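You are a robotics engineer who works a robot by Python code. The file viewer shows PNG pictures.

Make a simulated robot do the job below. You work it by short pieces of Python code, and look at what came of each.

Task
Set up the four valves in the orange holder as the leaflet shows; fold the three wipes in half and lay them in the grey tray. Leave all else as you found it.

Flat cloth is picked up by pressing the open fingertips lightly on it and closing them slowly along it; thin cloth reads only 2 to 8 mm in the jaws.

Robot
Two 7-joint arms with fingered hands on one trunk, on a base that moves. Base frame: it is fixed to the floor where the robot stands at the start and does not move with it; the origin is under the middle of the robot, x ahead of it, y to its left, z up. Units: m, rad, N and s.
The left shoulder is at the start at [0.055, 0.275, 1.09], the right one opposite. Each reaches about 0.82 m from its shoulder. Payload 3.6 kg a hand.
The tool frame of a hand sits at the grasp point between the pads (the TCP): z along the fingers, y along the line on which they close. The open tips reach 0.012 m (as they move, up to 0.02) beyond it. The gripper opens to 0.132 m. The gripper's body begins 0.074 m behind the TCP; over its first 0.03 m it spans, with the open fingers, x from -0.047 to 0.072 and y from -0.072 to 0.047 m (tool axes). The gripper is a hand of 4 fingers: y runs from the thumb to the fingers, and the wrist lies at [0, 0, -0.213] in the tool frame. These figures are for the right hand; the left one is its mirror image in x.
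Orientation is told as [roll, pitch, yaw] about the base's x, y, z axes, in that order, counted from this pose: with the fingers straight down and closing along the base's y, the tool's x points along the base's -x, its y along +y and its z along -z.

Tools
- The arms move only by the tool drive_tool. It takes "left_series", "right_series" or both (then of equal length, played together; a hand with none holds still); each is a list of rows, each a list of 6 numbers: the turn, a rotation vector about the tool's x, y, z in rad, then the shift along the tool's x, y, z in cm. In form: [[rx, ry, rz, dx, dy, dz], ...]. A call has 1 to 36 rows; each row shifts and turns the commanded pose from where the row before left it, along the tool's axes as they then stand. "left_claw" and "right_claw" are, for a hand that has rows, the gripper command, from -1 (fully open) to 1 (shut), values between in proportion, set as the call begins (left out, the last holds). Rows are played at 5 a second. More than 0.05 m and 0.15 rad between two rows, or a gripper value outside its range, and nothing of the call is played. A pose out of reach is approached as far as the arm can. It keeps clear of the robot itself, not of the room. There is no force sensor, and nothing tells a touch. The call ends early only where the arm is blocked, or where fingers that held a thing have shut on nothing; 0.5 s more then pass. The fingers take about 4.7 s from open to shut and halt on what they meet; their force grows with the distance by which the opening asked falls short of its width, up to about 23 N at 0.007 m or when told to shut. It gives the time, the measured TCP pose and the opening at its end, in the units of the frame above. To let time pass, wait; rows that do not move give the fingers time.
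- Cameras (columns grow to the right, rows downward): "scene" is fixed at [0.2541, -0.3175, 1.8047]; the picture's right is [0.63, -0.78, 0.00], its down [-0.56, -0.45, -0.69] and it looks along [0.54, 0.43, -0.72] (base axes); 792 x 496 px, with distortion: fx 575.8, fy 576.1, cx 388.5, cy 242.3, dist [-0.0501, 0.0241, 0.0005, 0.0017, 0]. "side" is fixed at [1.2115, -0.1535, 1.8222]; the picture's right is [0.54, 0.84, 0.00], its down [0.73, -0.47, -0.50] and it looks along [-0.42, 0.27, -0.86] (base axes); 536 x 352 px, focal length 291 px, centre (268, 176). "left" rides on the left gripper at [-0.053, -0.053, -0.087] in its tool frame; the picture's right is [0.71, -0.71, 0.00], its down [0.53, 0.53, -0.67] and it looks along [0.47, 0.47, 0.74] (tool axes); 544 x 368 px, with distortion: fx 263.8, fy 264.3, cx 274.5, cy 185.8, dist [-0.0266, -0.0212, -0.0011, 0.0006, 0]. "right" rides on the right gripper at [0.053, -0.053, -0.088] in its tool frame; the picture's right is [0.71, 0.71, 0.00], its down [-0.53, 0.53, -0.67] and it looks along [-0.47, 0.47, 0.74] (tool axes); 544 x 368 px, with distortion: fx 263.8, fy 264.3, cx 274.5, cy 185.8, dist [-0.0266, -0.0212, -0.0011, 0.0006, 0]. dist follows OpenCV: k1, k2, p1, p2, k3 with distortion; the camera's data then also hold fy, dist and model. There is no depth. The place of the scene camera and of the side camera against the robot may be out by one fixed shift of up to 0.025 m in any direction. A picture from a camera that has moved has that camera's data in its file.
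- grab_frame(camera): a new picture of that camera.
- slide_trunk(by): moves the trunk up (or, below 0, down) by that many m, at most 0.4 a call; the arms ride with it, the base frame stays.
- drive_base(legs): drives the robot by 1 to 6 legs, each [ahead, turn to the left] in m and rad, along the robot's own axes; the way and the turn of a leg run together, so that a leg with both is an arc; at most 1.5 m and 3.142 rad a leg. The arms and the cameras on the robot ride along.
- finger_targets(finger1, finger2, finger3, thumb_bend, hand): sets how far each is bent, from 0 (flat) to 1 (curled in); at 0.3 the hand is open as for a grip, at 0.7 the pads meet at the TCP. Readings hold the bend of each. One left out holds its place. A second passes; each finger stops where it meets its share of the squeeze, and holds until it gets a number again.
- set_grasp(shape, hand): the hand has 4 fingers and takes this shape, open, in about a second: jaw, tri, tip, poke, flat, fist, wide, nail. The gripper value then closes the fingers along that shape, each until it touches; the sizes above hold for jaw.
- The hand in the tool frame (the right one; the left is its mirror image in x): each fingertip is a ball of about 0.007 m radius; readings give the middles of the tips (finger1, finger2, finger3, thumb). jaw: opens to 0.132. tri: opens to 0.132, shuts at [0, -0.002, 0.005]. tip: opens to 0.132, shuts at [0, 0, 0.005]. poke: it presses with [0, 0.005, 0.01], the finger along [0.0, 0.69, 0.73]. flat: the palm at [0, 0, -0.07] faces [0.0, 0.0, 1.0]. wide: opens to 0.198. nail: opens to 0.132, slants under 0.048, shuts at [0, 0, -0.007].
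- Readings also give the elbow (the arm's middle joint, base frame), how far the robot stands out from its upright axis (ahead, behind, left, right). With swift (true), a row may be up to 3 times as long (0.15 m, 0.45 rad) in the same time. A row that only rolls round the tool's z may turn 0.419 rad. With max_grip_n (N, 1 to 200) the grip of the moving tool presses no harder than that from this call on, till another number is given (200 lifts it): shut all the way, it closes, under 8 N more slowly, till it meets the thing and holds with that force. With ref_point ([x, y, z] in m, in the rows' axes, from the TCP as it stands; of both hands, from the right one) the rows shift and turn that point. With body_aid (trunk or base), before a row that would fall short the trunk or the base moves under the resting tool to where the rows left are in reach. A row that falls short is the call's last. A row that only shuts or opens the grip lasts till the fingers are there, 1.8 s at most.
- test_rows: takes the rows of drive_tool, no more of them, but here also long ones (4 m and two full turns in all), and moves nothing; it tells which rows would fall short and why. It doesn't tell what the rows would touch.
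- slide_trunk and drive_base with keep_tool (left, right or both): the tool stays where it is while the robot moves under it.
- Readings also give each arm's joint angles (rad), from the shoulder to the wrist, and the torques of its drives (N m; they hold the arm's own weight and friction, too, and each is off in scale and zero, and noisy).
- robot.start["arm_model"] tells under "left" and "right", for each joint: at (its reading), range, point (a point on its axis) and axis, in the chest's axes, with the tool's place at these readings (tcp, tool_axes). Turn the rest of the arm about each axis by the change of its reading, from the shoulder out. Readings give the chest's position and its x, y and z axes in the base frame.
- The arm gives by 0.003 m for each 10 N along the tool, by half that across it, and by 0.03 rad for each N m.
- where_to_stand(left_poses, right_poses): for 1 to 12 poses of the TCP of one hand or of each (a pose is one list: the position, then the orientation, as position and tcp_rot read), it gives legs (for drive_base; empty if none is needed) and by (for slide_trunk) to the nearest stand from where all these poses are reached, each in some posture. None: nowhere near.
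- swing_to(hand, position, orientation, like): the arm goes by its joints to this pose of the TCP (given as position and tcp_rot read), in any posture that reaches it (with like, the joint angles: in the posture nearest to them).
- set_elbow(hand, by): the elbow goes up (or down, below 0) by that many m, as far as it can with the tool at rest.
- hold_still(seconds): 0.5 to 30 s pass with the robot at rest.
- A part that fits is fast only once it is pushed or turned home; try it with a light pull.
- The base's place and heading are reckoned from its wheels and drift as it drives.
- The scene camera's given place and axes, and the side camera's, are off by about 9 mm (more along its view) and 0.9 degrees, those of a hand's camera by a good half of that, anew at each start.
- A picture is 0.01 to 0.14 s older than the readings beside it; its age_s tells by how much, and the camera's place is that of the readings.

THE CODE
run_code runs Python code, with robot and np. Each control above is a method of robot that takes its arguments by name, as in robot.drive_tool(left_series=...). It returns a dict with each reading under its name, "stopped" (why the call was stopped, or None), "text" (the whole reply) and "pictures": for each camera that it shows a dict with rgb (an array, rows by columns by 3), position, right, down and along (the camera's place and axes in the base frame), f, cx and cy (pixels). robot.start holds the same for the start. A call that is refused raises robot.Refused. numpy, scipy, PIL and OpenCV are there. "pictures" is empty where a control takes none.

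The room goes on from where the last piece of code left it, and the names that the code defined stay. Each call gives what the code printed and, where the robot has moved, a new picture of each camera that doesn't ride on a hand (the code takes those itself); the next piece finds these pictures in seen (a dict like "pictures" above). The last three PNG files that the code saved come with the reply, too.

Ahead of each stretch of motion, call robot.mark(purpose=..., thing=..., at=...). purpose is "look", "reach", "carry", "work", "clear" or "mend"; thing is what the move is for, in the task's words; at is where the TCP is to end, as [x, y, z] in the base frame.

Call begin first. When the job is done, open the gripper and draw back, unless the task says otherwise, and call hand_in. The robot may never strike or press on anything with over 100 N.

Request:
begin()

```text
The code runs in /workdir/runs/start0.
clock: 0.0
left_position: [0.5451, 0.1492, 1.0113]
left_tcp_rot: [0.0, 0.011, 0.002]
left_grip_width: 0.1318
left_shape: jaw
left_bend: [0.3, 0.3, 0.3, 0.3]
left_fingertips: [[-0.0731, 0.0001, 0.0051], [-0.0002, 0.0728, 0.0051], [0.0727, 0.0001, 0.0041], [0.0, -0.0732, 0.005]]
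left_joint angles: [1.82, 0.733, -1.316, 1.223, -1.312, 1.716, -0.677]
left_joint torques: [15.77, 3.92, 6.55, -0.5, -0.41, 0.19, -0.11]
left_elbow: [0.3449, 0.3519, 1.1792]
right_position: [0.2863, 0.0394, 1.0132]
right_tcp_rot: [0.002, 0.007, 0.004]
right_grip_width: 0.1318
right_shape: jaw
right_bend: [0.3, 0.3, 0.3, 0.3]
right_fingertips: [[0.0717, -0.0003, 0.005], [0.0008, 0.0731, 0.0053], [-0.0722, -0.0002, 0.0054], [-0.0002, -0.0727, 0.0058]]
right_joint angles: [1.822, 0.325, -0.981, 1.822, 1.831, -1.798, 0.356]
right_joint torques: [11.3, 3.65, 4.71, -0.01, 0.1, -0.08, 0.02]
right_elbow: [0.358, -0.2321, 1.1552]
trunk travel left (down, up): [-0.345, 0.331]
robot x, y, heading: [0.0001, -0.0009, -0.0]
stands out: [0.63, 0.25, 0.42, 0.34]
chest position: [0.015, -0.0, 1.0673]
chest axes: [[0.9978, 0.0, -0.0666], [0.0, 1.0, 0.0], [0.0666, 0.0, 0.9978]]
at 0 s; pictures: scene, side
```

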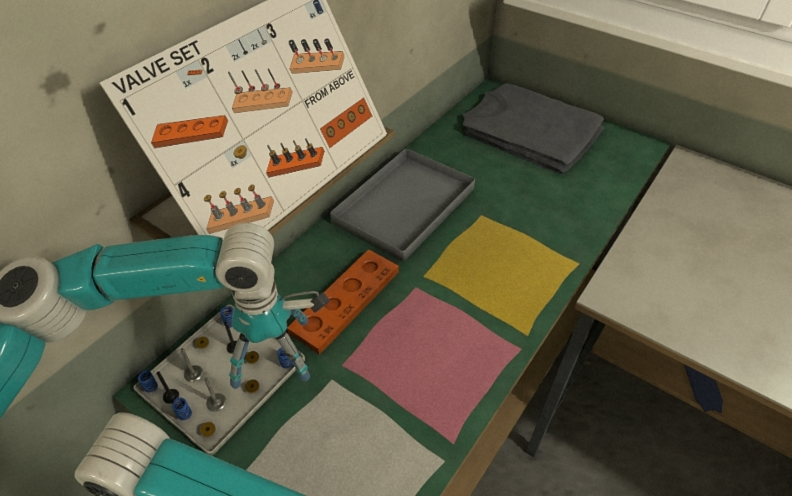

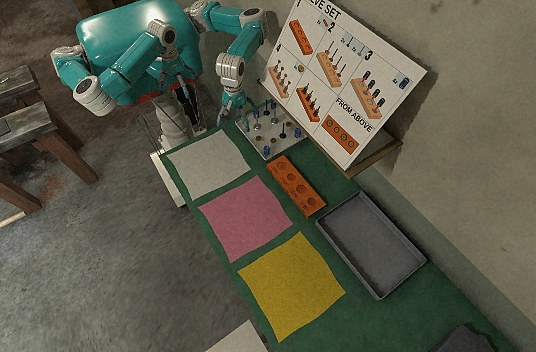

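```python
import numpy as np, cv2
from PIL import Image
print(robot.start.keys())
for k,v in robot.start['pictures'].items():
    print(k,{a:b for a,b in v.items() if a!='rgb'}, v['rgb'].shape)
print(robot.start['arm_model'])
def save(rgb,name,box=None,s=1):
    im=Image.fromarray(rgb)
    if box: im=im.crop(box)
    if s!=1: im=im.resize((int(im.width*s),int(im.height*s)),Image.LANCZOS)
    im.save(name)
P=robot.start['pictures']
save(P['scene']['rgb'],'a.png',(90,0,400,250),4)
L=robot.grab_frame(camera='left'); R=robot.grab_frame(camera='right')
print(L.keys())
save(L['pictures']['left']['rgb'],'b.png',None,2)
save(R['pictures']['right']['rgb'],'c.png',None,2)
```

```text
dict_keys(['stopped', 'text', 'clock', 'left_position', 'left_tcp_rot', 'left_grip_width', 'left_shape', 'left_bend', 'left_fingertips', 'left_joint angles', 'left_joint torques', 'left_elbow', 'right_position', 'right_tcp_rot', 'right_grip_width', 'right_shape', 'right_bend', 'right_fingertips', 'right_joint angles', 'right_joint torques', 'right_elbow', 'trunk travel left (down, up)', 'robot x, y, heading', 'stands out', 'chest position', 'chest axes', 'pictures', 'arm_model'])
scene {'position': array([ 0.2541, -0.3175,  1.8047]), 'right': array([ 0.6262, -0.7797,  0.    ]), 'down': array([-0.5617, -0.4511, -0.6935]), 'along': array([ 0.5407,  0.4343, -0.7204]), 'f': 575.8, 'cx': 388.5, 'cy': 242.3, 'fy': 576.1, 'dist': array([-0.0501,  0.0241,  0.0005,  0.0017,  0.    ]), 'model': 'radial', 'age_s': 0.024} (496, 792, 3)
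right {'position': array([ 0.2337, -0.0141,  1.1007]), 'right': array([-0.7086,  0.7056,  0.0053]), 'down': array([0.5293, 0.5266, 0.6652]), 'along': array([ 0.4666,  0.4742, -0.7466]), 'f': 263.8, 'cx': 274.5, 'cy': 185.8, 'fy': 264.3, 'dist': array([-0.0266, -0.0212, -0.0011,  0.0006,  0.    ]), 'model': 'radial', 'age_s': 0.031} (368, 544, 3)
left {'position': array([0.5995, 0.0965, 1.0978]), 'right': array([-0.7073, -0.7069,  0.0069]), 'down': array([-0.5196,  0.5264,  0.673 ]), 'along': array([-0.4794,  0.4724, -0.7397]), 'f': 263.8, 'cx': 274.5, 'cy': 185.8, 'fy': 264.3, 'dist': array([-0.0266, -0.0212, -0.0011,  0.0006,  0.    ]), 'model': 'radial', 'age_s': 0.047} (368, 544, 3)
side {'position': array([ 1.2115, -0.1535,  1.8222]), 'right': array([0.5408, 0.8412, 0.    ]), 'down': array([ 0.7262, -0.4669, -0.5047]), 'along': array([-0.4245,  0.2729, -0.8633]), 'f': 291.1, 'cx': 268.0, 'cy': 176.0, 'age_s': 0.039} (352, 536, 3)
{'left': {'at': [1.81951, 0.73339, -1.31668, 1.22278, -1.31214, 1.71601, -0.67701], 'range': [[-1.15192, 2.96706], [-0.40143, 2.56563], [-2.56563, 2.56563], [0.03491, 2.51327], [-2.86234, 2.86234], [-2.00713, 2.00713], [-3.00197, 3.00197]], 'point': [[0.0188, 0.2146, 0.0015], [0.0382, 0.2752, 0.0254], [0.1205, 0.3065, 0.0571], [0.3223, 0.3523, 0.133], [0.3995, 0.2999, 0.1582], [0.5193, 0.1491, 0.1936], [0.5225, 0.1491, 0.1387]], 'axis': [[0.0003, -0.9553, -0.2955], [-0.2471, -0.2865, 0.9257], [-0.8793, -0.3351, -0.3385], [0.3416, 0.0516, -0.9384], [-0.6119, 0.7701, -0.1804], [0.777, 0.6279, 0.0448], [-0.0576, 0.0001, 0.9983]], 'slides': [False, False, False, False, False, False, False], 'tcp': [0.5316, 0.1491, -0.019], 'tool_axes': [[-0.9983, -0.0018, -0.0576], [-0.0018, 1.0, -0.0002], [0.0576, -0.0001, -0.9983]]}, 'right': {'at': [1.82265,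 0.32446, -0.98035, 1.82265, 1.83155, -1.79734, 0.3564], 'range': [[-1.15192, 2.96706], [-0.40143, 2.56563], [-2.56563, 2.56563], [0.03491, 2.51327], [-2.86234, 2.86234], [-2.00713, 2.00713], [-3.00197, 3.00197]], 'point': [[0.0188, -0.2146, 0.0014], [0.0382, -0.2752, 0.0255], [0.1288, -0.2705, 0.0485], [0.3367, -0.2317, 0.1103], [0.3303, -0.1394, 0.1381], [0.2604, 0.0392, 0.1781], [0.2638, 0.0392, 0.1232]], 'axis': [[-0.0003, -0.9553, 0.2955], [0.2501, -0.2862, -0.925], [0.9679, 0.0503, 0.2462], [-0.2211, -0.2951, 0.9296], [-0.3568, 0.9115, 0.2045], [0.9339, 0.3529, 0.0568], [0.0602, 0.0011, -0.9982]], 'slides': [False, False, False, False, False, False, False], 'tcp': [0.2733, 0.0394, -0.0344], 'tool_axes': [[-0.9982, -0.0042, -0.0602], [-0.0043, 1.0, 0.0009], [0.0602, 0.0011, -0.9982]]}}
dict_keys(['stopped', 'text', 'taken', 'pictures'])
at 0 s; pictures: a.png, b.png, c.png
```

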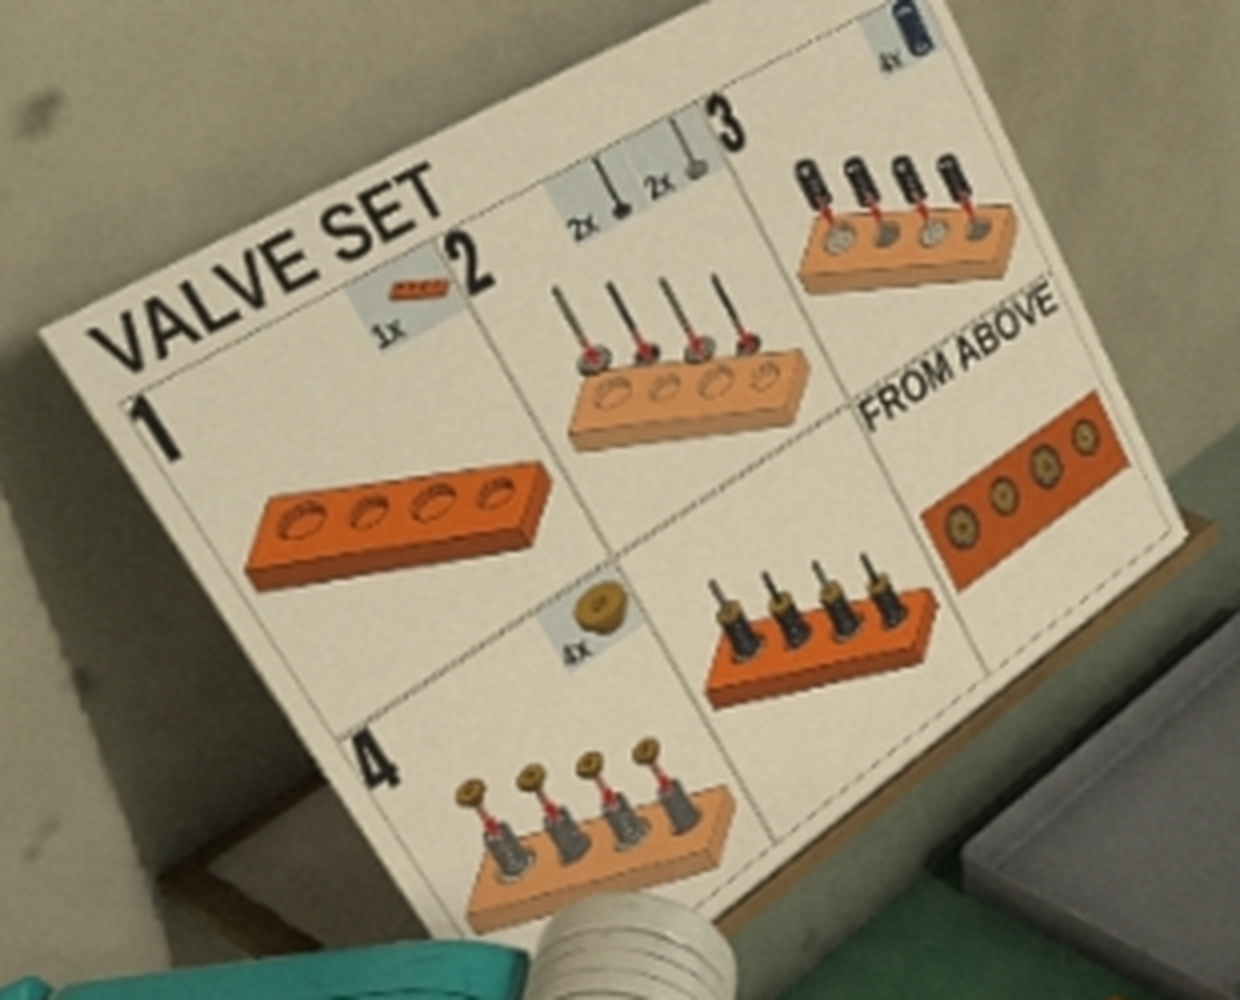

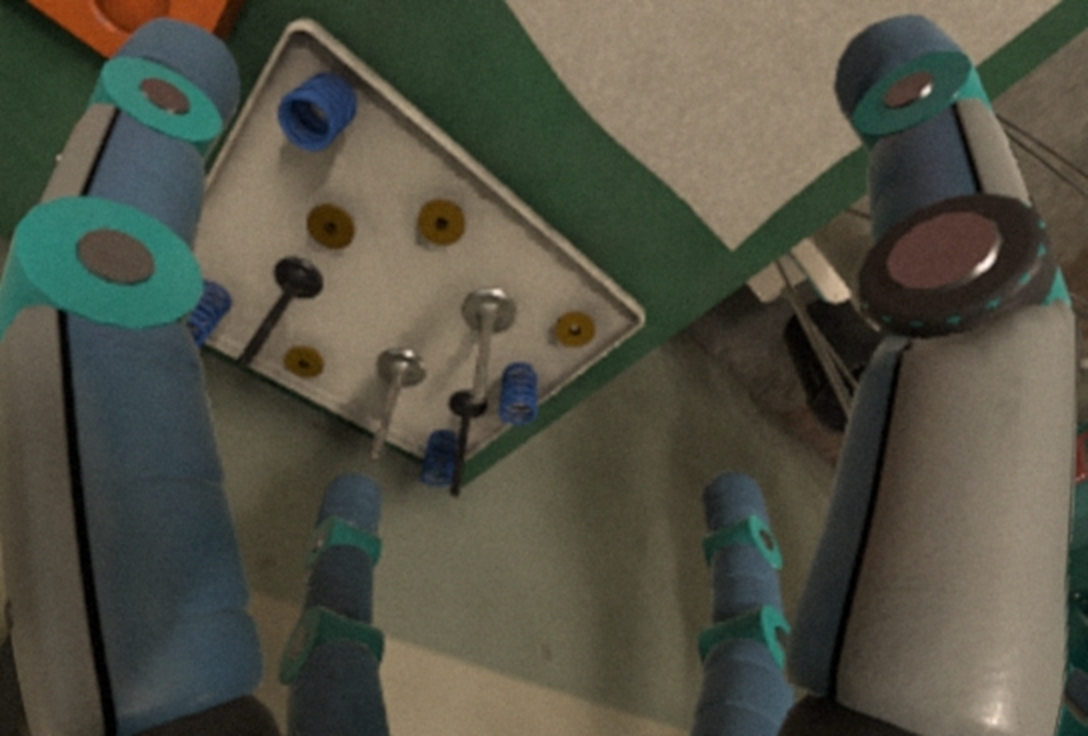

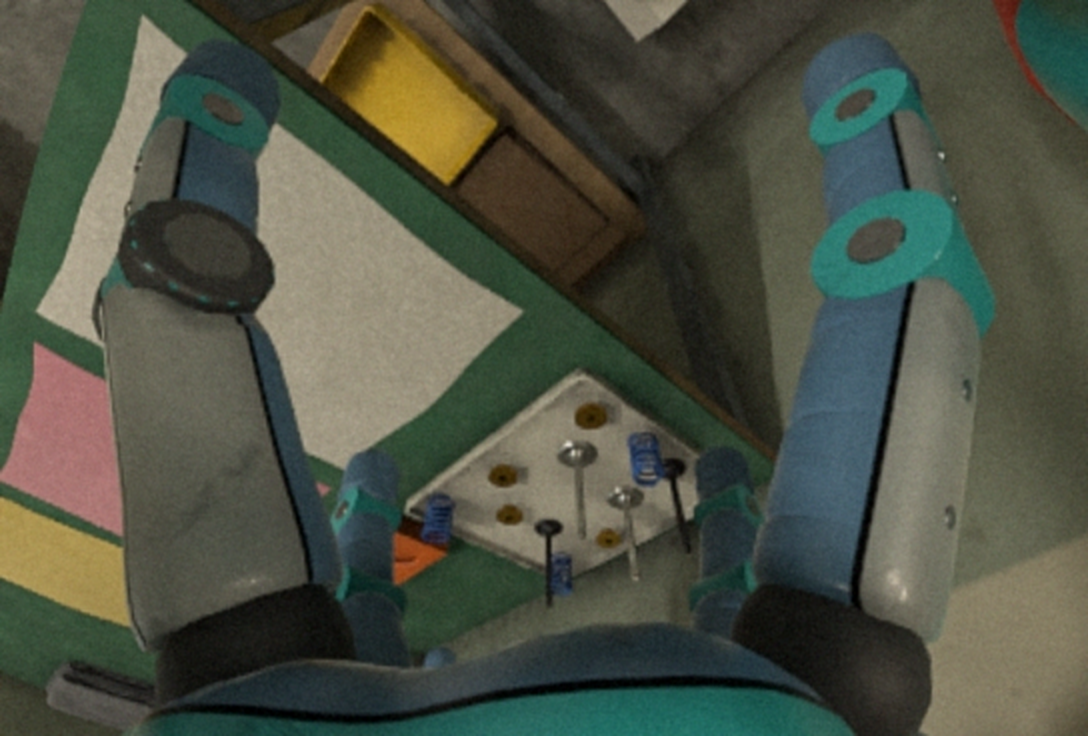

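```python
def grab(cam,n=6):
    fr=[robot.grab_frame(camera=cam)['pictures'][cam] for _ in range(n)]
    p=dict(fr[-1]); p['rgb']=np.clip(np.mean([f['rgb'].astype(float) for f in fr],0),0,255).astype(np.uint8)
    return p
def Kd(p):
    K=np.array([[p['f'],0,p['cx']],[0,p.get('fy',p['f']),p['cy']],[0,0,1]],float)
    return K,np.array(p.get('dist',np.zeros(5)),float)
def Rc(p): return np.array([p['right'],p['down'],p['along']],float).T
def ray(p,uv):
    K,d=Kd(p)
    n=cv2.undistortPointsIter(np.array([[uv]],float),K,d,None,None,(3,50,1e-9))[0,0]
    v=Rc(p)@np.array([n[0],n[1],1]); return np.array(p['position'],float),v/np.linalg.norm(v)
def onz(p,uv,z):
    o,v=ray(p,uv); return o+v*(z-o[2])/v[2]
def proj(p,X):
    K,d=Kd(p); X=np.atleast_2d(np.array(X,float))
    c=(X-np.array(p['position']))@Rc(p)
    return cv2.projectPoints(c,np.zeros(3),np.zeros(3),K,d)[0][:,0,:].squeeze()
def tri(obs):
    A=np.zeros((3,3));b=np.zeros(3);rs=[]
    for p,uv in obs:
        o,v=ray(p,uv);M=np.eye(3)-np.outer(v,v);A+=M;b+=M@o;rs.append((M,o))
    X=np.linalg.solve(A,b)
    return X,[round(float(np.linalg.norm(M@(X-o))),4) for M,o in rs]
from PIL import ImageDraw
def zoom(p,name,box,s=4,step=10,pts=None,gain=1.0):
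    rgb=p['rgb'] if isinstance(p,dict) else p
    rgb=np.clip(rgb.astype(float)*gain,0,255).astype(np.uint8)
    im=Image.fromarray(rgb).crop(box); im=im.resize((int(im.width*s),int(im.height*s)),Image.BICUBIC)
    d=ImageDraw.Draw(im)
    if step:
        for x in range((box[0]//step+1)*step,box[2],step):
            X=(x+0.5-box[0])*s; d.line([(X,0),(X,6)],fill=(255,255,0)); d.text((X-8,7),str(x),fill=(255,255,0))
        for y in range((box[1]//step+1)*step,box[3],step):
            Y=(y+0.5-box[1])*s; d.line([(0,Y),(6,Y)],fill=(255,255,0)); d.text((8,Y-5),str(y),fill=(255,255,0))
    if pts is not None:
        for (x,y) in np.atleast_2d(pts):
            X=(x+0.5-box[0])*s;Y=(y+0.5-box[1])*s
            d.ellipse([X-1.5,Y-1.5,X+1.5,Y+1.5],fill=(255,0,0))
    im.save(name)
S0=grab('scene',10);D0=grab('side',10);L0=grab('left',10);R0=grab('right',10)
zoom(S0,'a.png',(110,240,420,470),4,20,gain=1.3)
zoom(L0,'b.png',(80,0,340,260),4,20,gain=1.3)
zoom(D0,'c.png',(210,0,440,240),5,20,gain=1.3)
```

```text
at 0 s; pictures: a.png, b.png, c.png
```

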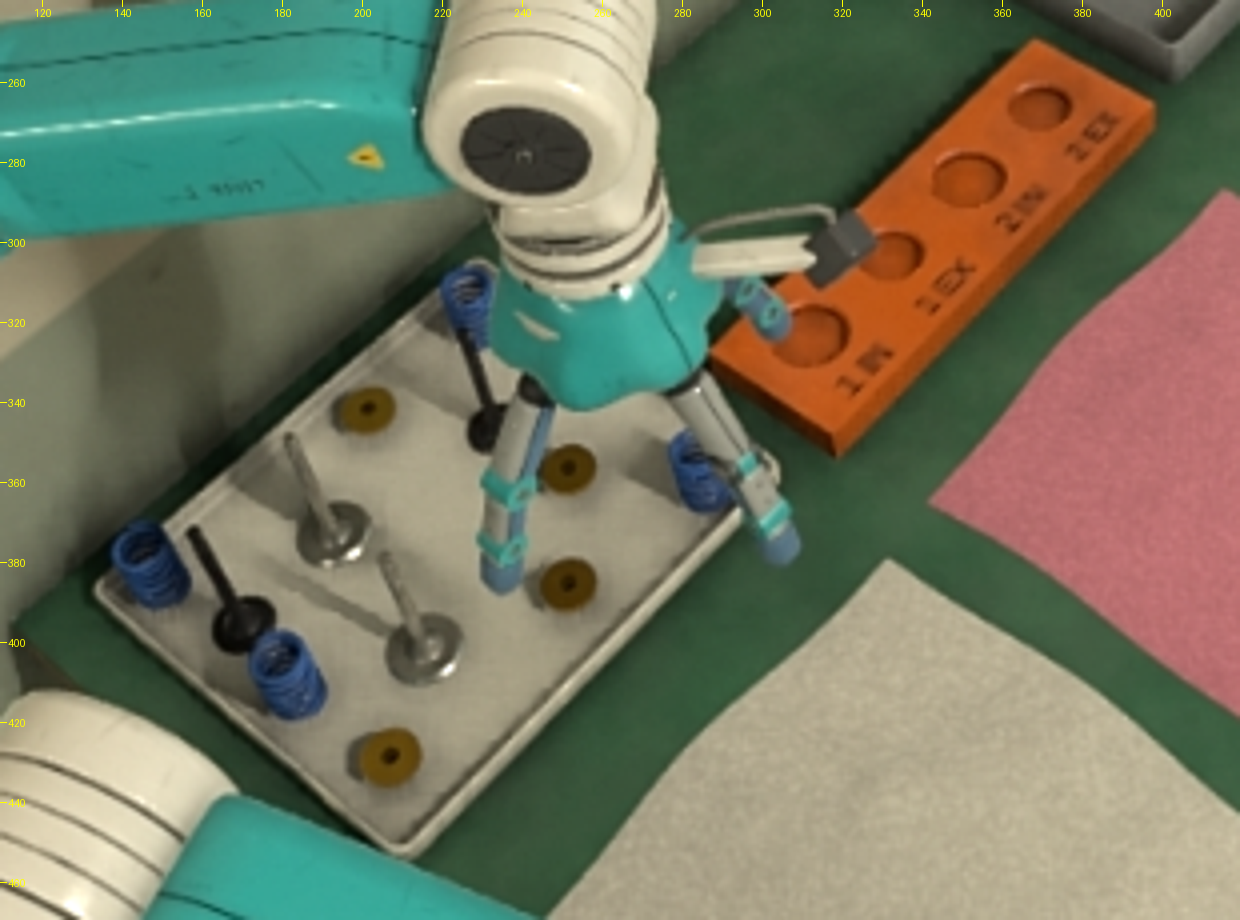

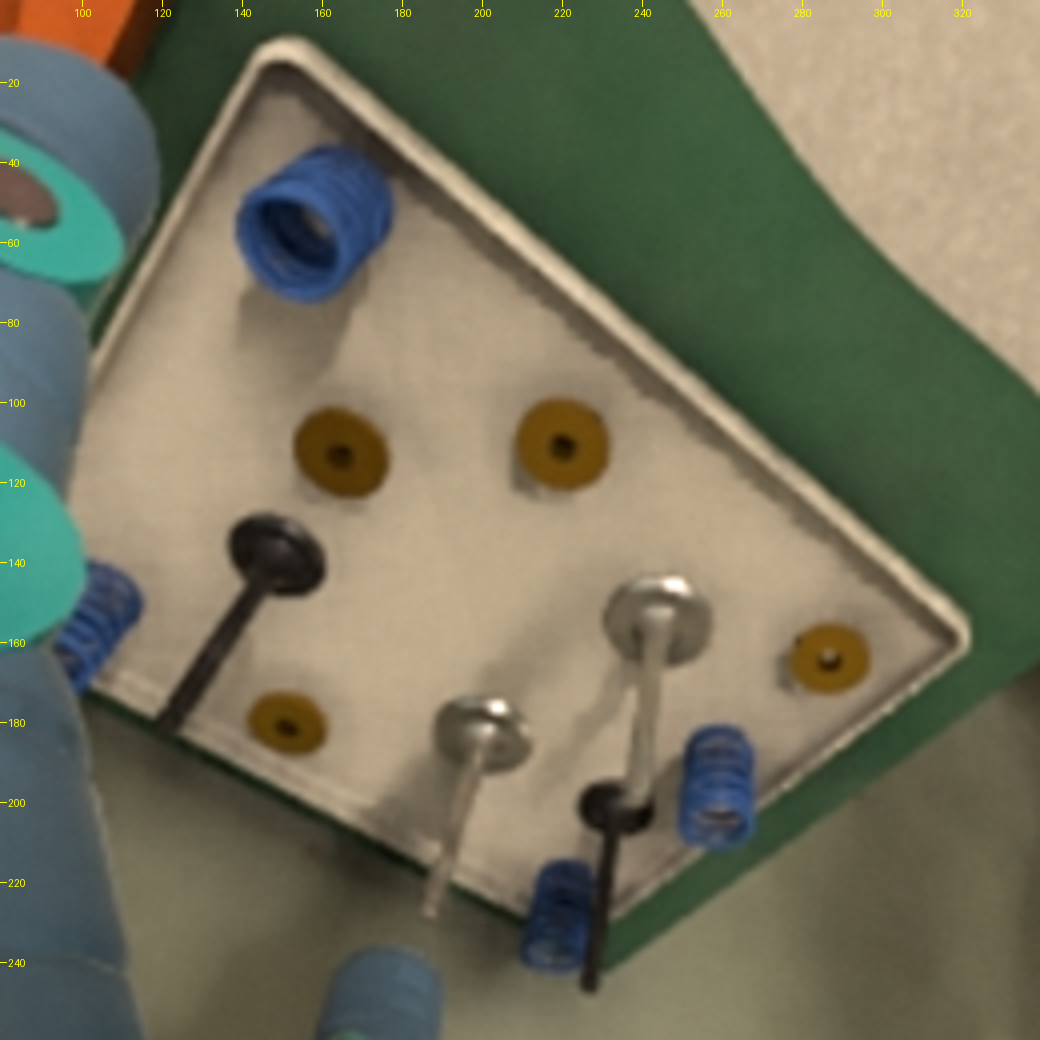

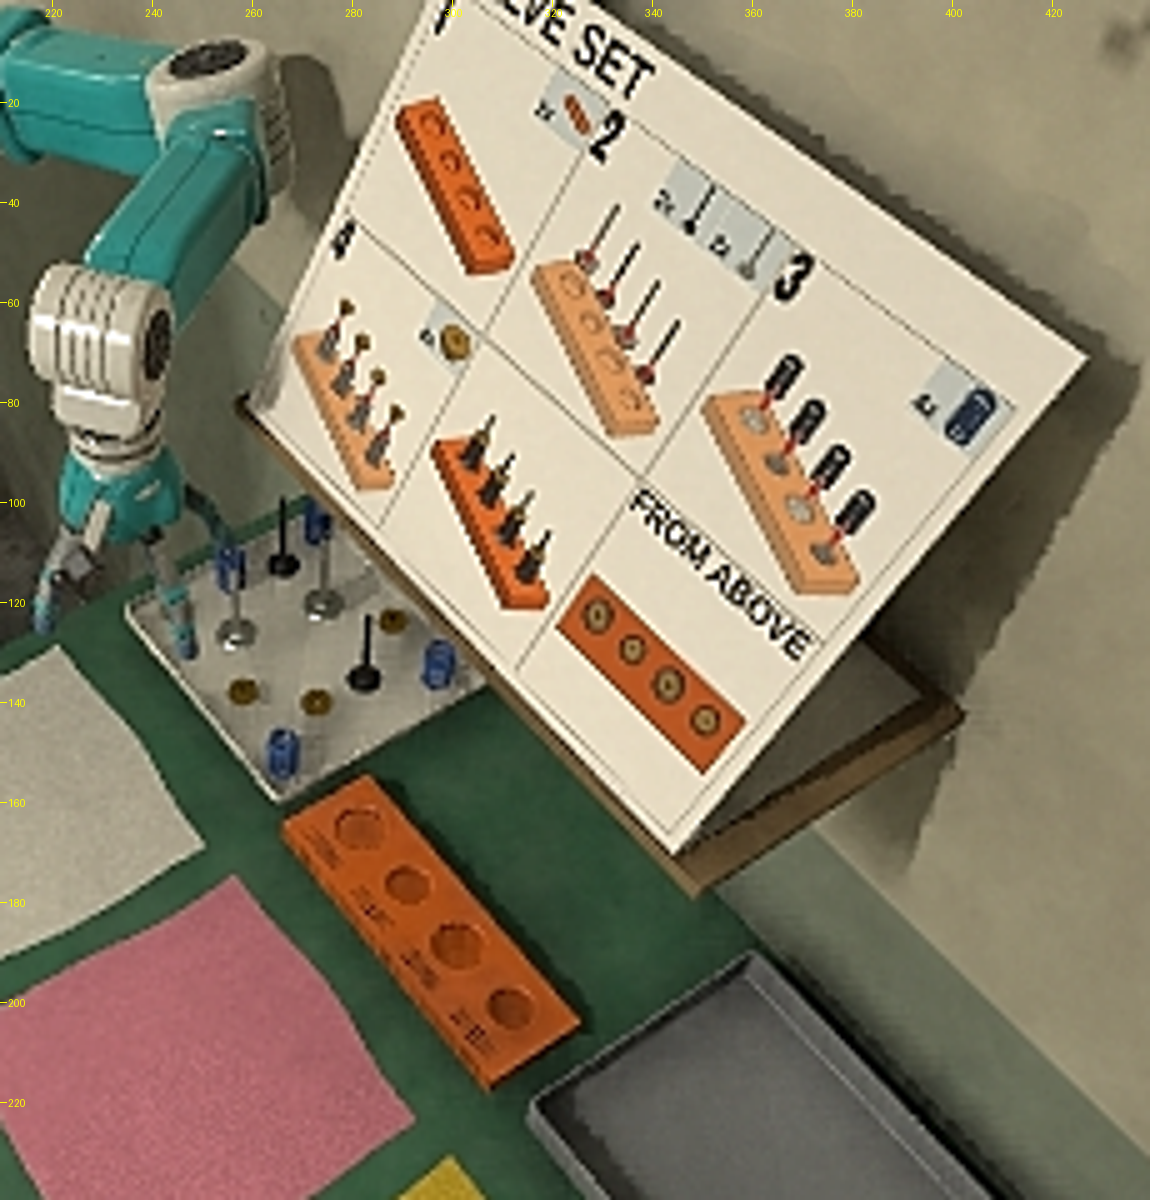

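```python
zoom(S0,'a.png',(190,0,400,160),6,20,gain=1.15)
zoom(S0,'b.png',(160,110,380,260),6,20,gain=1.15)
zoom(R0,'c.png',(170,165,400,325),5,20,gain=1.5)
```

```text
at 0 s; pictures: a.png, b.png, c.png
```

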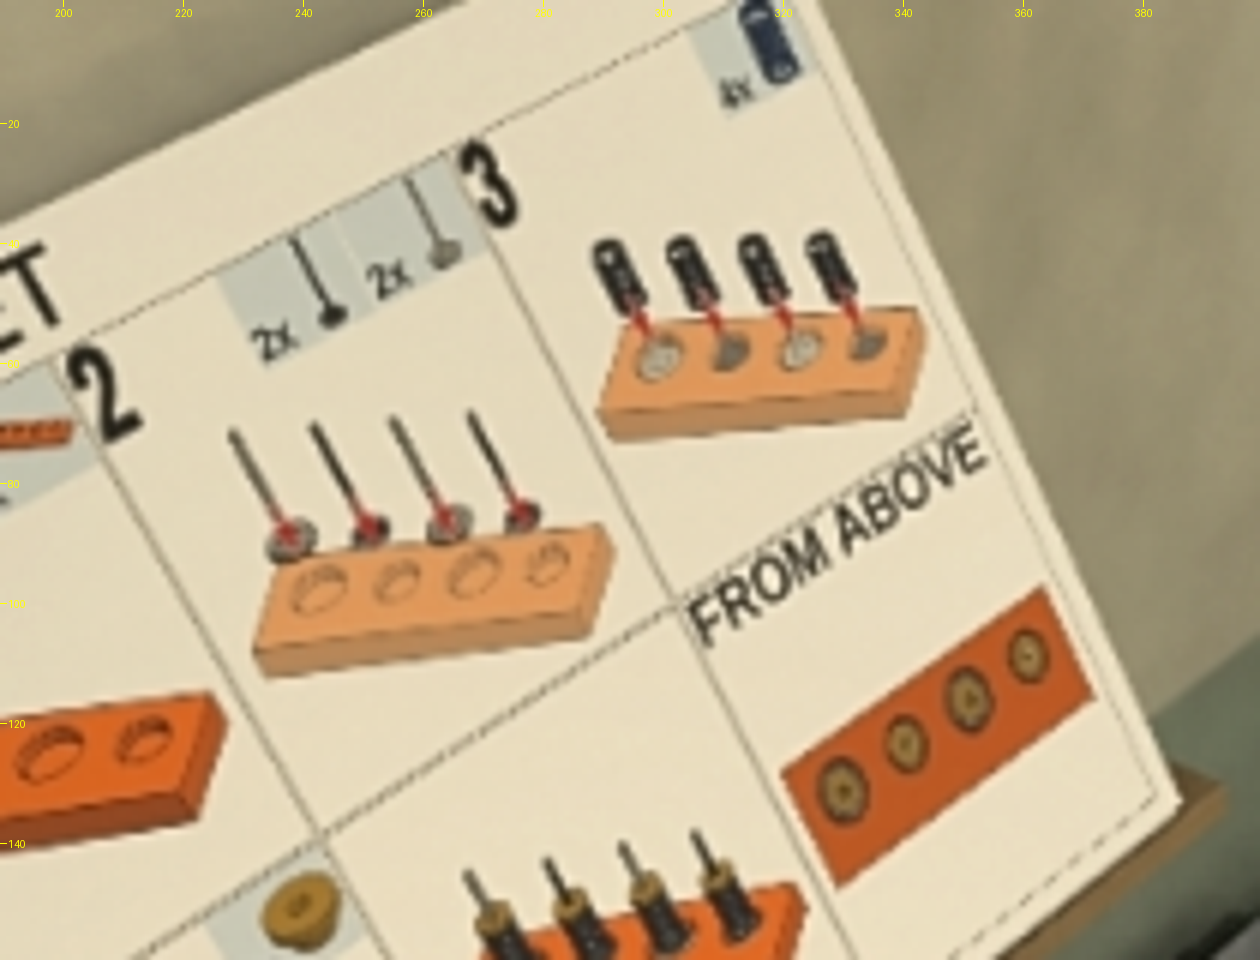

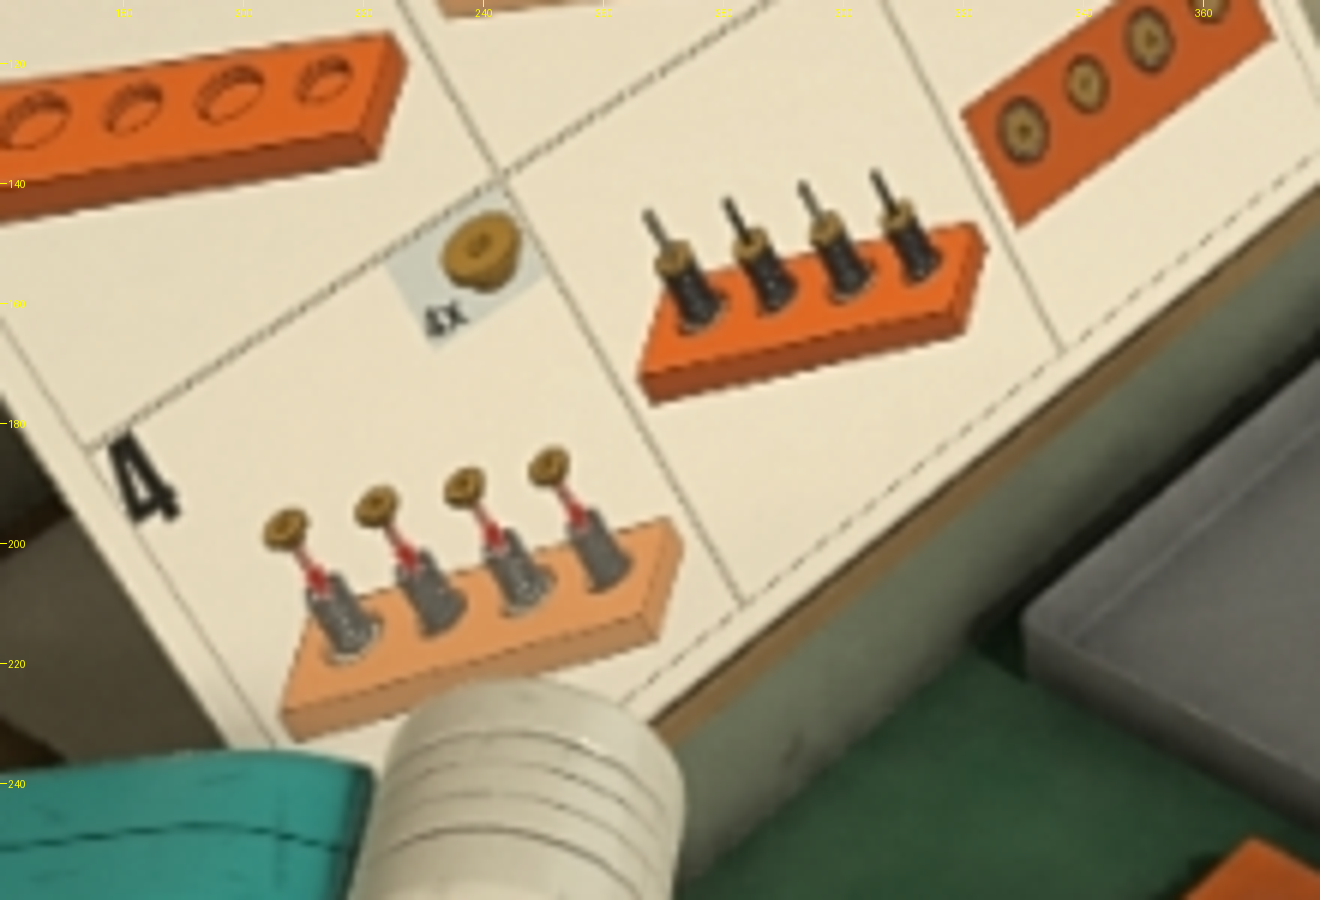

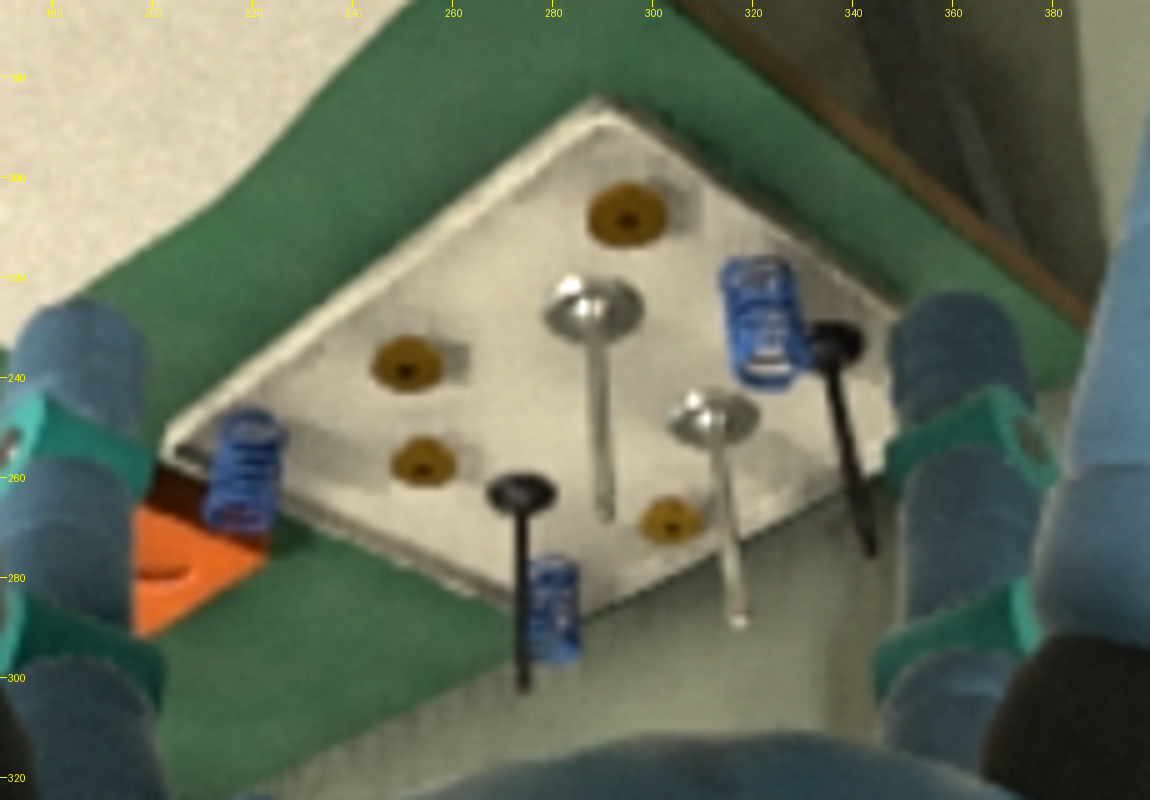

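```python
zoom(S0,'a.png',(230,200,600,496),3.5,20,gain=1.2)
zoom(D0,'b.png',(150,110,440,352),4.5,20,gain=1.3)
zoom(S0,'c.png',(300,60,700,290),3.3,20,gain=1.4)
obs={
'Ra':dict(S=(207.25,428.5),L=(286.75,164.25),R=(294.9,208.1)),
'Rb':dict(S=(251.5,385.25),L=(220.25,111.25),R=(250.9,238.1),D=(258.1,137.7)),
'Rc':dict(S=(251.5,356.5),L=(164.5,113.5),R=(254.1,257.7),D=(272.7,139.9)),
'Rd':dict(S=(201.5,341.5),L=(151.25,181.25),R=(303.7,269.1),D=(288.1,123.7)),
'Sa':dict(S=(205.75,377.75),L=(238.5,199.5),R=(290.5,267.9)),
'Sb':dict(S=(181.75,348.75),L=(187,227.5),R=(317.3,289.3)),
'Ba':dict(S=(158,372),L=(227,246.5),R=(343.7,274.9),D=(266.1,99.1)),
'Bb':dict(S=(225.25,322.5),L=(121,181.5),R=(274.1,302.1),D=(283.1,122.9)),
}
C0=dict(S=S0,D=D0,L=L0,R=R0)
for k,o in obs.items():
    print(k,*tri([(C0[c],uv) for c,uv in o.items()]), tri([(C0[c],o[c]) for c in 'LR']))
```

```text
Ra [0.42605582 0.24082421 0.80513688] [0.0081, 0.0018, 0.0091] (array([0.42940535, 0.23698836, 0.80588232]), [0.0049, 0.0049])
Rb [0.53492759 0.23730919 0.81290932] [0.0092, 0.008, 0.008, 0.0062] (array([0.54190093, 0.24036308, 0.80322674]), [0.0042, 0.0042])
Rc [0.5791655  0.28468857 0.81326675] [0.0104, 0.0089, 0.0089, 0.0065] (array([0.58821849, 0.29034449, 0.80149366]), [0.0048, 0.0048])
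Rd [0.53977313 0.39308403 0.81122711] [0.0111, 0.0089, 0.0113, 0.0066] (array([0.54765183, 0.39851794, 0.80209538]), [0.007, 0.007])
Sa [0.47429857 0.27754856 0.88031813] [0.0081, 0.0021, 0.0099] (array([0.47688   , 0.27245252, 0.88104504]), [0.0056, 0.0056])
Sb [0.48803923 0.36441364 0.87960991] [0.0091, 0.0025, 0.0105] (array([0.49153411, 0.35729129, 0.88164667]), [0.0054, 0.0054])
Ba [0.42477554 0.35006134 0.8868979 ] [0.0089, 0.0077, 0.011, 0.0073] (array([0.43104513, 0.35183473, 0.88194167]), [0.0067, 0.0067])
Bb [0.57587943 0.33750758 0.88715009] [0.0106, 0.0092, 0.0096, 0.0068] (array([0.58496754, 0.3437225 , 0.87855249]), [0.0057, 0.0057])
at 0 s; pictures: a.png, b.png, c.png
```

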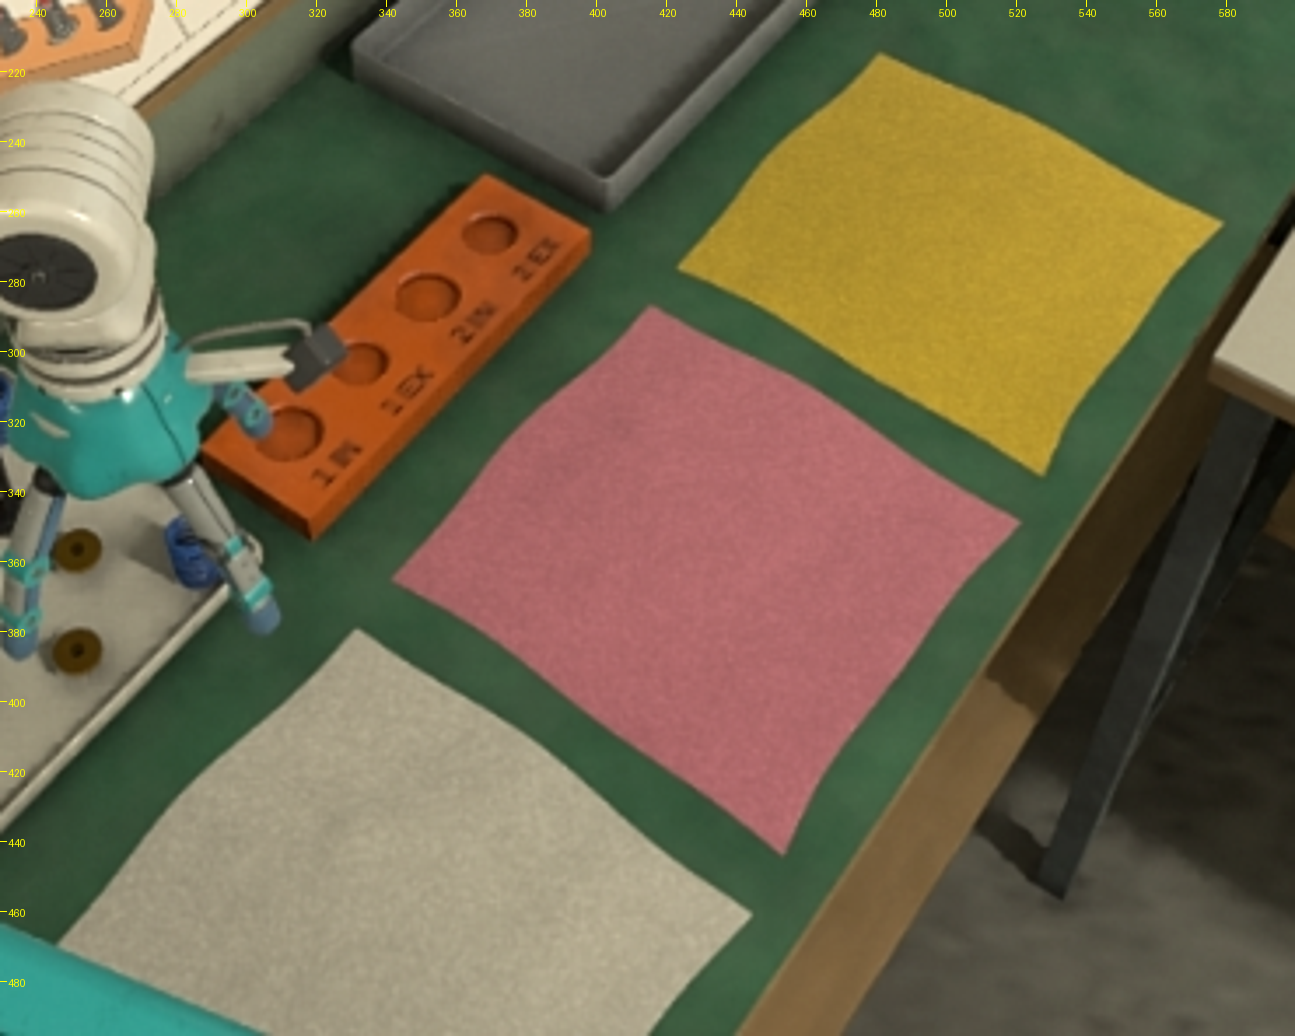

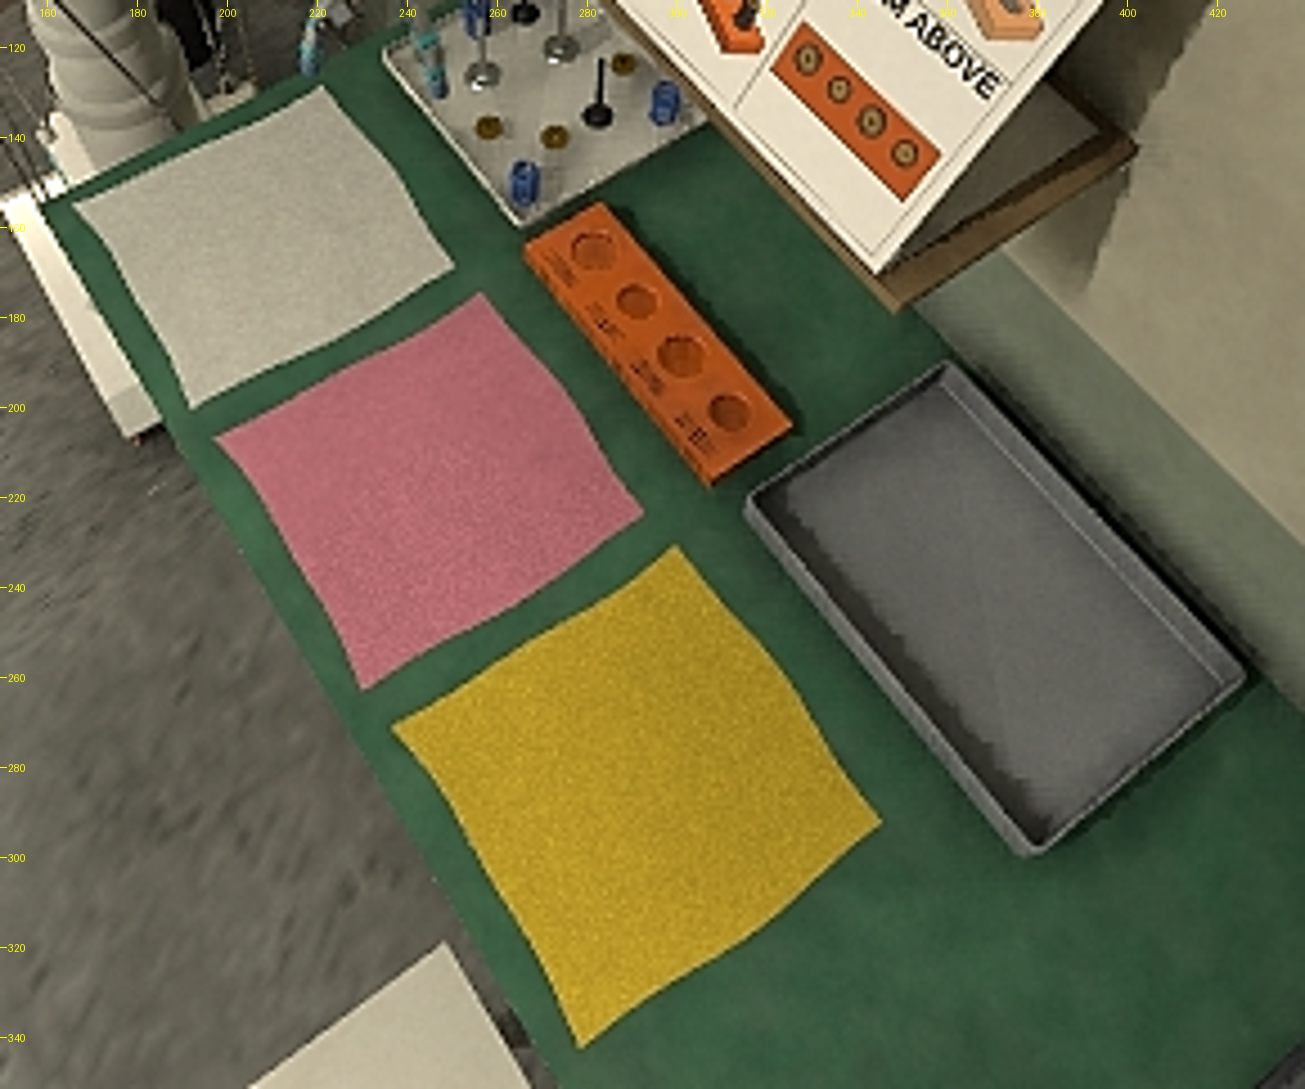

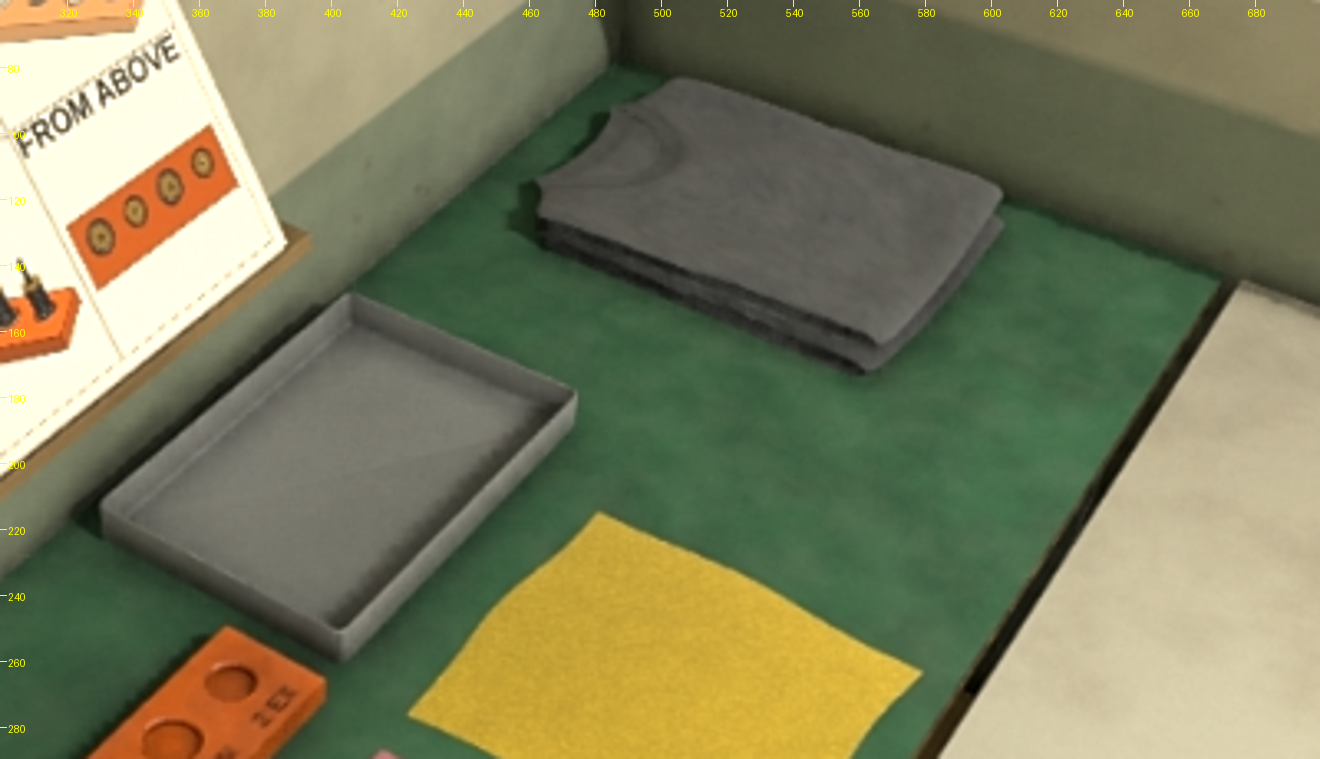

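```python
from scipy.optimize import least_squares
from scipy.spatial.transform import Rotation as Rot
obs.update({
'wA':dict(S=(331.5,378.9),D=(250.6,168.8)),
'wB':dict(S=(444.6,460.6),D=(191.7,200.6),R=(17.5,156)),
'wC':dict(D=(221.1,128.4),L=(366,124.5),R=(261.5,155.5)),
'wD':dict(D=(165.5,154.8),R=(70.5,6.5)),
'pA':dict(S=(415.5,286.6),D=(292.8,223.5)),
'pB':dict(S=(521.2,348.6),D=(229.9,263.1)),
'pC':dict(S=(341.2,365.2),D=(256.4,174.2)),
'pD':dict(S=(453.5,444.1),D=(197.1,206.8),R=(17,170.5)),
'yA':dict(S=(480.9,214.6),D=(345.7,292.4)),
'yB':dict(S=(579.5,263.2),D=(278.4,342.6)),
'yC':dict(S=(423.2,276.1),D=(299.7,230.6)),
'yD':dict(S=(527.8,335.8),D=(236.4,271.1)),
'h3':dict(S=(351.5,284.4),D=(300.8,188.6)),
'h4':dict(S=(369.2,266.1),D=(311.7,201.1)),
'hA':dict(S=(368.4,249.2),D=(325.7,203.9)),
'hB':dict(S=(398.4,265.2),D=(306.8,216.2)),
'hD':dict(S=(318.4,347.2),D=(265.9,164.2)),
'hC':dict(S=(287.2,326.4),D=(283.1,154.4)),
'tA':dict(S=(406.2,148.5),D=(426.2,259.3)),
'tB':dict(S=(474,178),D=(379,298.5)),
'tC':dict(S=(330.5,212.2),D=(359.8,189.7)),
'tD':dict(S=(402.5,251),D=(315.5,219.8)),
'lf':dict(S=(386.5,133),D=(343.8,170)),
})
groups=[['Ra','Rb','Rc','Rd'],['Sa','Sb'],['Ba','Bb'],[a+b for a in 'wpy' for b in 'ABCD'],['h3','h4','hA','hB','hC','hD'],['tA','tB','tC','tD']]
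def adj(p,d):
    q=dict(p); R=Rc(p); R2=R@Rot.from_rotvec(d[3:6]).as_matrix()
    q['position']=np.array(p['position'])+R@d[:3]; q['right'],q['down'],q['along']=R2.T
    return q
names=list(obs); cams=list('SDLR')
X0=np.array([tri([(C0[c],uv) for c,uv in obs[k].items()])[0] for k in names])
def res(x):
    C={c:adj(C0[c],x[6*i:6*i+6]) for i,c in enumerate(cams)}
    X=x[24:].reshape(-1,3); r=[]
    for k,P_ in zip(names,X):
        for c,uv in obs[k].items(): r+=list((proj(C[c],P_)-uv)/0.5)
    for i,c in enumerate(cams):
        sp,sr=(0.012,0.011) if c in 'SD' else (0.004,0.007)
        r+=list(x[6*i:6*i+3]/sp)+list(x[6*i+3:6*i+6]/sr)
    for g in groups:
        z=np.array([X[names.index(k),2] for k in g]); r+=list((z-z.mean())/0.0007)
    return np.array(r)
s=least_squares(res,np.r_[np.zeros(24),X0.ravel()],loss='soft_l1')
np.set_printoptions(precision=4,suppress=True,linewidth=160)
print(s.cost); dC={c:s.x[6*i:6*i+6] for i,c in enumerate(cams)}; print(dC)
PT=dict(zip(names,s.x[24:].reshape(-1,3)))
C1={c:adj(C0[c],dC[c]) for c in cams}
for k in names: print(k,PT[k],{c:np.round(proj(C1[c],PT[k])-uv,1).tolist() for c,uv in obs[k].items()})
```

```text
15.89949703999278
{'S': array([0.0056, 0.0075, 0.0148, 0.0028, 0.0063, 0.007 ]), 'D': array([ 0.0139,  0.0011, -0.0034, -0.0062, -0.0018, -0.0039]), 'L': array([ 0.0005, -0.0025,  0.003 ,  0.0046,  0.0012, -0.0017]), 'R': array([ 0.0006,  0.0028, -0.0076, -0.0074, -0.0001,  0.0049])}
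Ra [0.4322 0.236  0.81  ] {'S': [-0.1, -0.1], 'L': [0.2, -0.1], 'R': [0.0, 0.2]}
Rb [0.5432 0.2378 0.8104] {'S': [0.1, 0.2], 'L': [-0.1, -0.1], 'R': [0.3, 0.1], 'D': [-0.1, 0.0]}
Rc [0.5877 0.2857 0.8103] {'S': [0.3, 0.1], 'L': [0.0, -0.0], 'R': [0.3, 0.1], 'D': [0.2, 0.0]}
Rd [0.548  0.3932 0.8102] {'S': [0.1, 0.1], 'L': [0.1, -0.2], 'R': [0.3, 0.6], 'D': [0.0, -0.1]}
Sa [0.4794 0.2701 0.8861] {'S': [-0.2, 0.6], 'L': [-0.1, -0.1], 'R': [-0.1, 0.3]}
Sb [0.4925 0.3541 0.8861] {'S': [0.3, -0.0], 'L': [-0.1, 0.6], 'R': [-0.1, -0.9]}
Ba [0.433  0.3493 0.886 ] {'S': [-0.6, -0.1], 'L': [0.1, -0.1], 'R': [-0.2, 0.0], 'D': [-0.0, 0.2]}
Bb [0.5841 0.3375 0.8859] {'S': [0.2, -0.5], 'L': [0.1, 0.1], 'R': [-0.0, -0.2], 'D': [0.0, 0.0]}
wA [0.6545 0.1331 0.7974] {'S': [0.0, 0.0], 'D': [0.0, -0.1]}
wB [ 0.6562 -0.1332  0.7975] {'S': [0.1, -0.1], 'D': [0.2, -0.1], 'R': [0.0, -0.2]}
wC [0.3999 0.1294 0.7975] {'D': [-0.2, -0.1], 'L': [-0.2, 0.1], 'R': [-0.2, -0.1]}
wD [ 0.4004 -0.1372  0.7974] {'D': [-0.2, 0.0], 'R': [0.0, 0.0]}
pA [0.9443 0.143  0.7974] {'S': [-0.1, 0.0], 'D': [-0.0, 0.1]}
pB [ 0.9456 -0.1237  0.7974] {'S': [0.1, 0.0], 'D': [0.1, -0.1]}
pC [0.6896 0.139  0.7974] {'S': [-0.1, -0.1], 'D': [-0.1, 0.1]}
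pD [ 0.691  -0.1279  0.7972] {'S': [-0.3, -0.1], 'D': [-0.0, 0.0], 'R': [-0.2, 0.0]}
yA [1.2353 0.153  0.7974] {'S': [-0.0, -0.1], 'D': [-0.1, 0.0]}
yB [ 1.2362 -0.1148  0.7974] {'S': [-0.2, 0.0], 'D': [-0.1, 0.2]}
yC [0.9802 0.148  0.7974] {'S': [-0.1, -0.1], 'D': [-0.2, 0.2]}
yD [ 0.9817 -0.1188  0.7974] {'S': [-0.1, 0.0], 'D': [-0.1, 0.2]}
h3 [0.8479 0.2463 0.8194] {'S': [0.1, -0.1], 'D': [-0.0, -0.3]}
h4 [0.9134 0.2501 0.8194] {'S': [0.2, -0.1], 'D': [-0.0, -0.4]}
hA [0.9524 0.2855 0.8195] {'S': [-0.1, -0.2], 'D': [-0.3, 0.1]}
hB [0.9551 0.1992 0.8196] {'S': [0.1, 0.3], 'D': [0.6, -0.1]}
hD [0.6826 0.1915 0.8196] {'S': [0.0, 0.2], 'D': [0.3, 0.1]}
hC [0.6799 0.2769 0.8196] {'S': [-0.0, 0.1], 'D': [0.1, 0.1]}
tA [1.2998 0.4384 0.8338] {'S': [-0.2, -0.3], 'D': [-0.3, 0.2]}
tB [1.3057 0.2215 0.8339] {'S': [0.3, 0.4], 'D': [0.5, -0.3]}
tC [0.9799 0.4274 0.8339] {'S': [-0.0, 0.1], 'D': [0.0, 0.1]}
tD [0.9857 0.2112 0.8338] {'S': [0.1, -0.0], 'D': [0.1, -0.2]}
lf [0.984  0.2556 1.1385] {'S': [-0.0, -0.0], 'D': [-0.0, 0.0]}
at 0 s; pictures: none, as the robot has not moved
```

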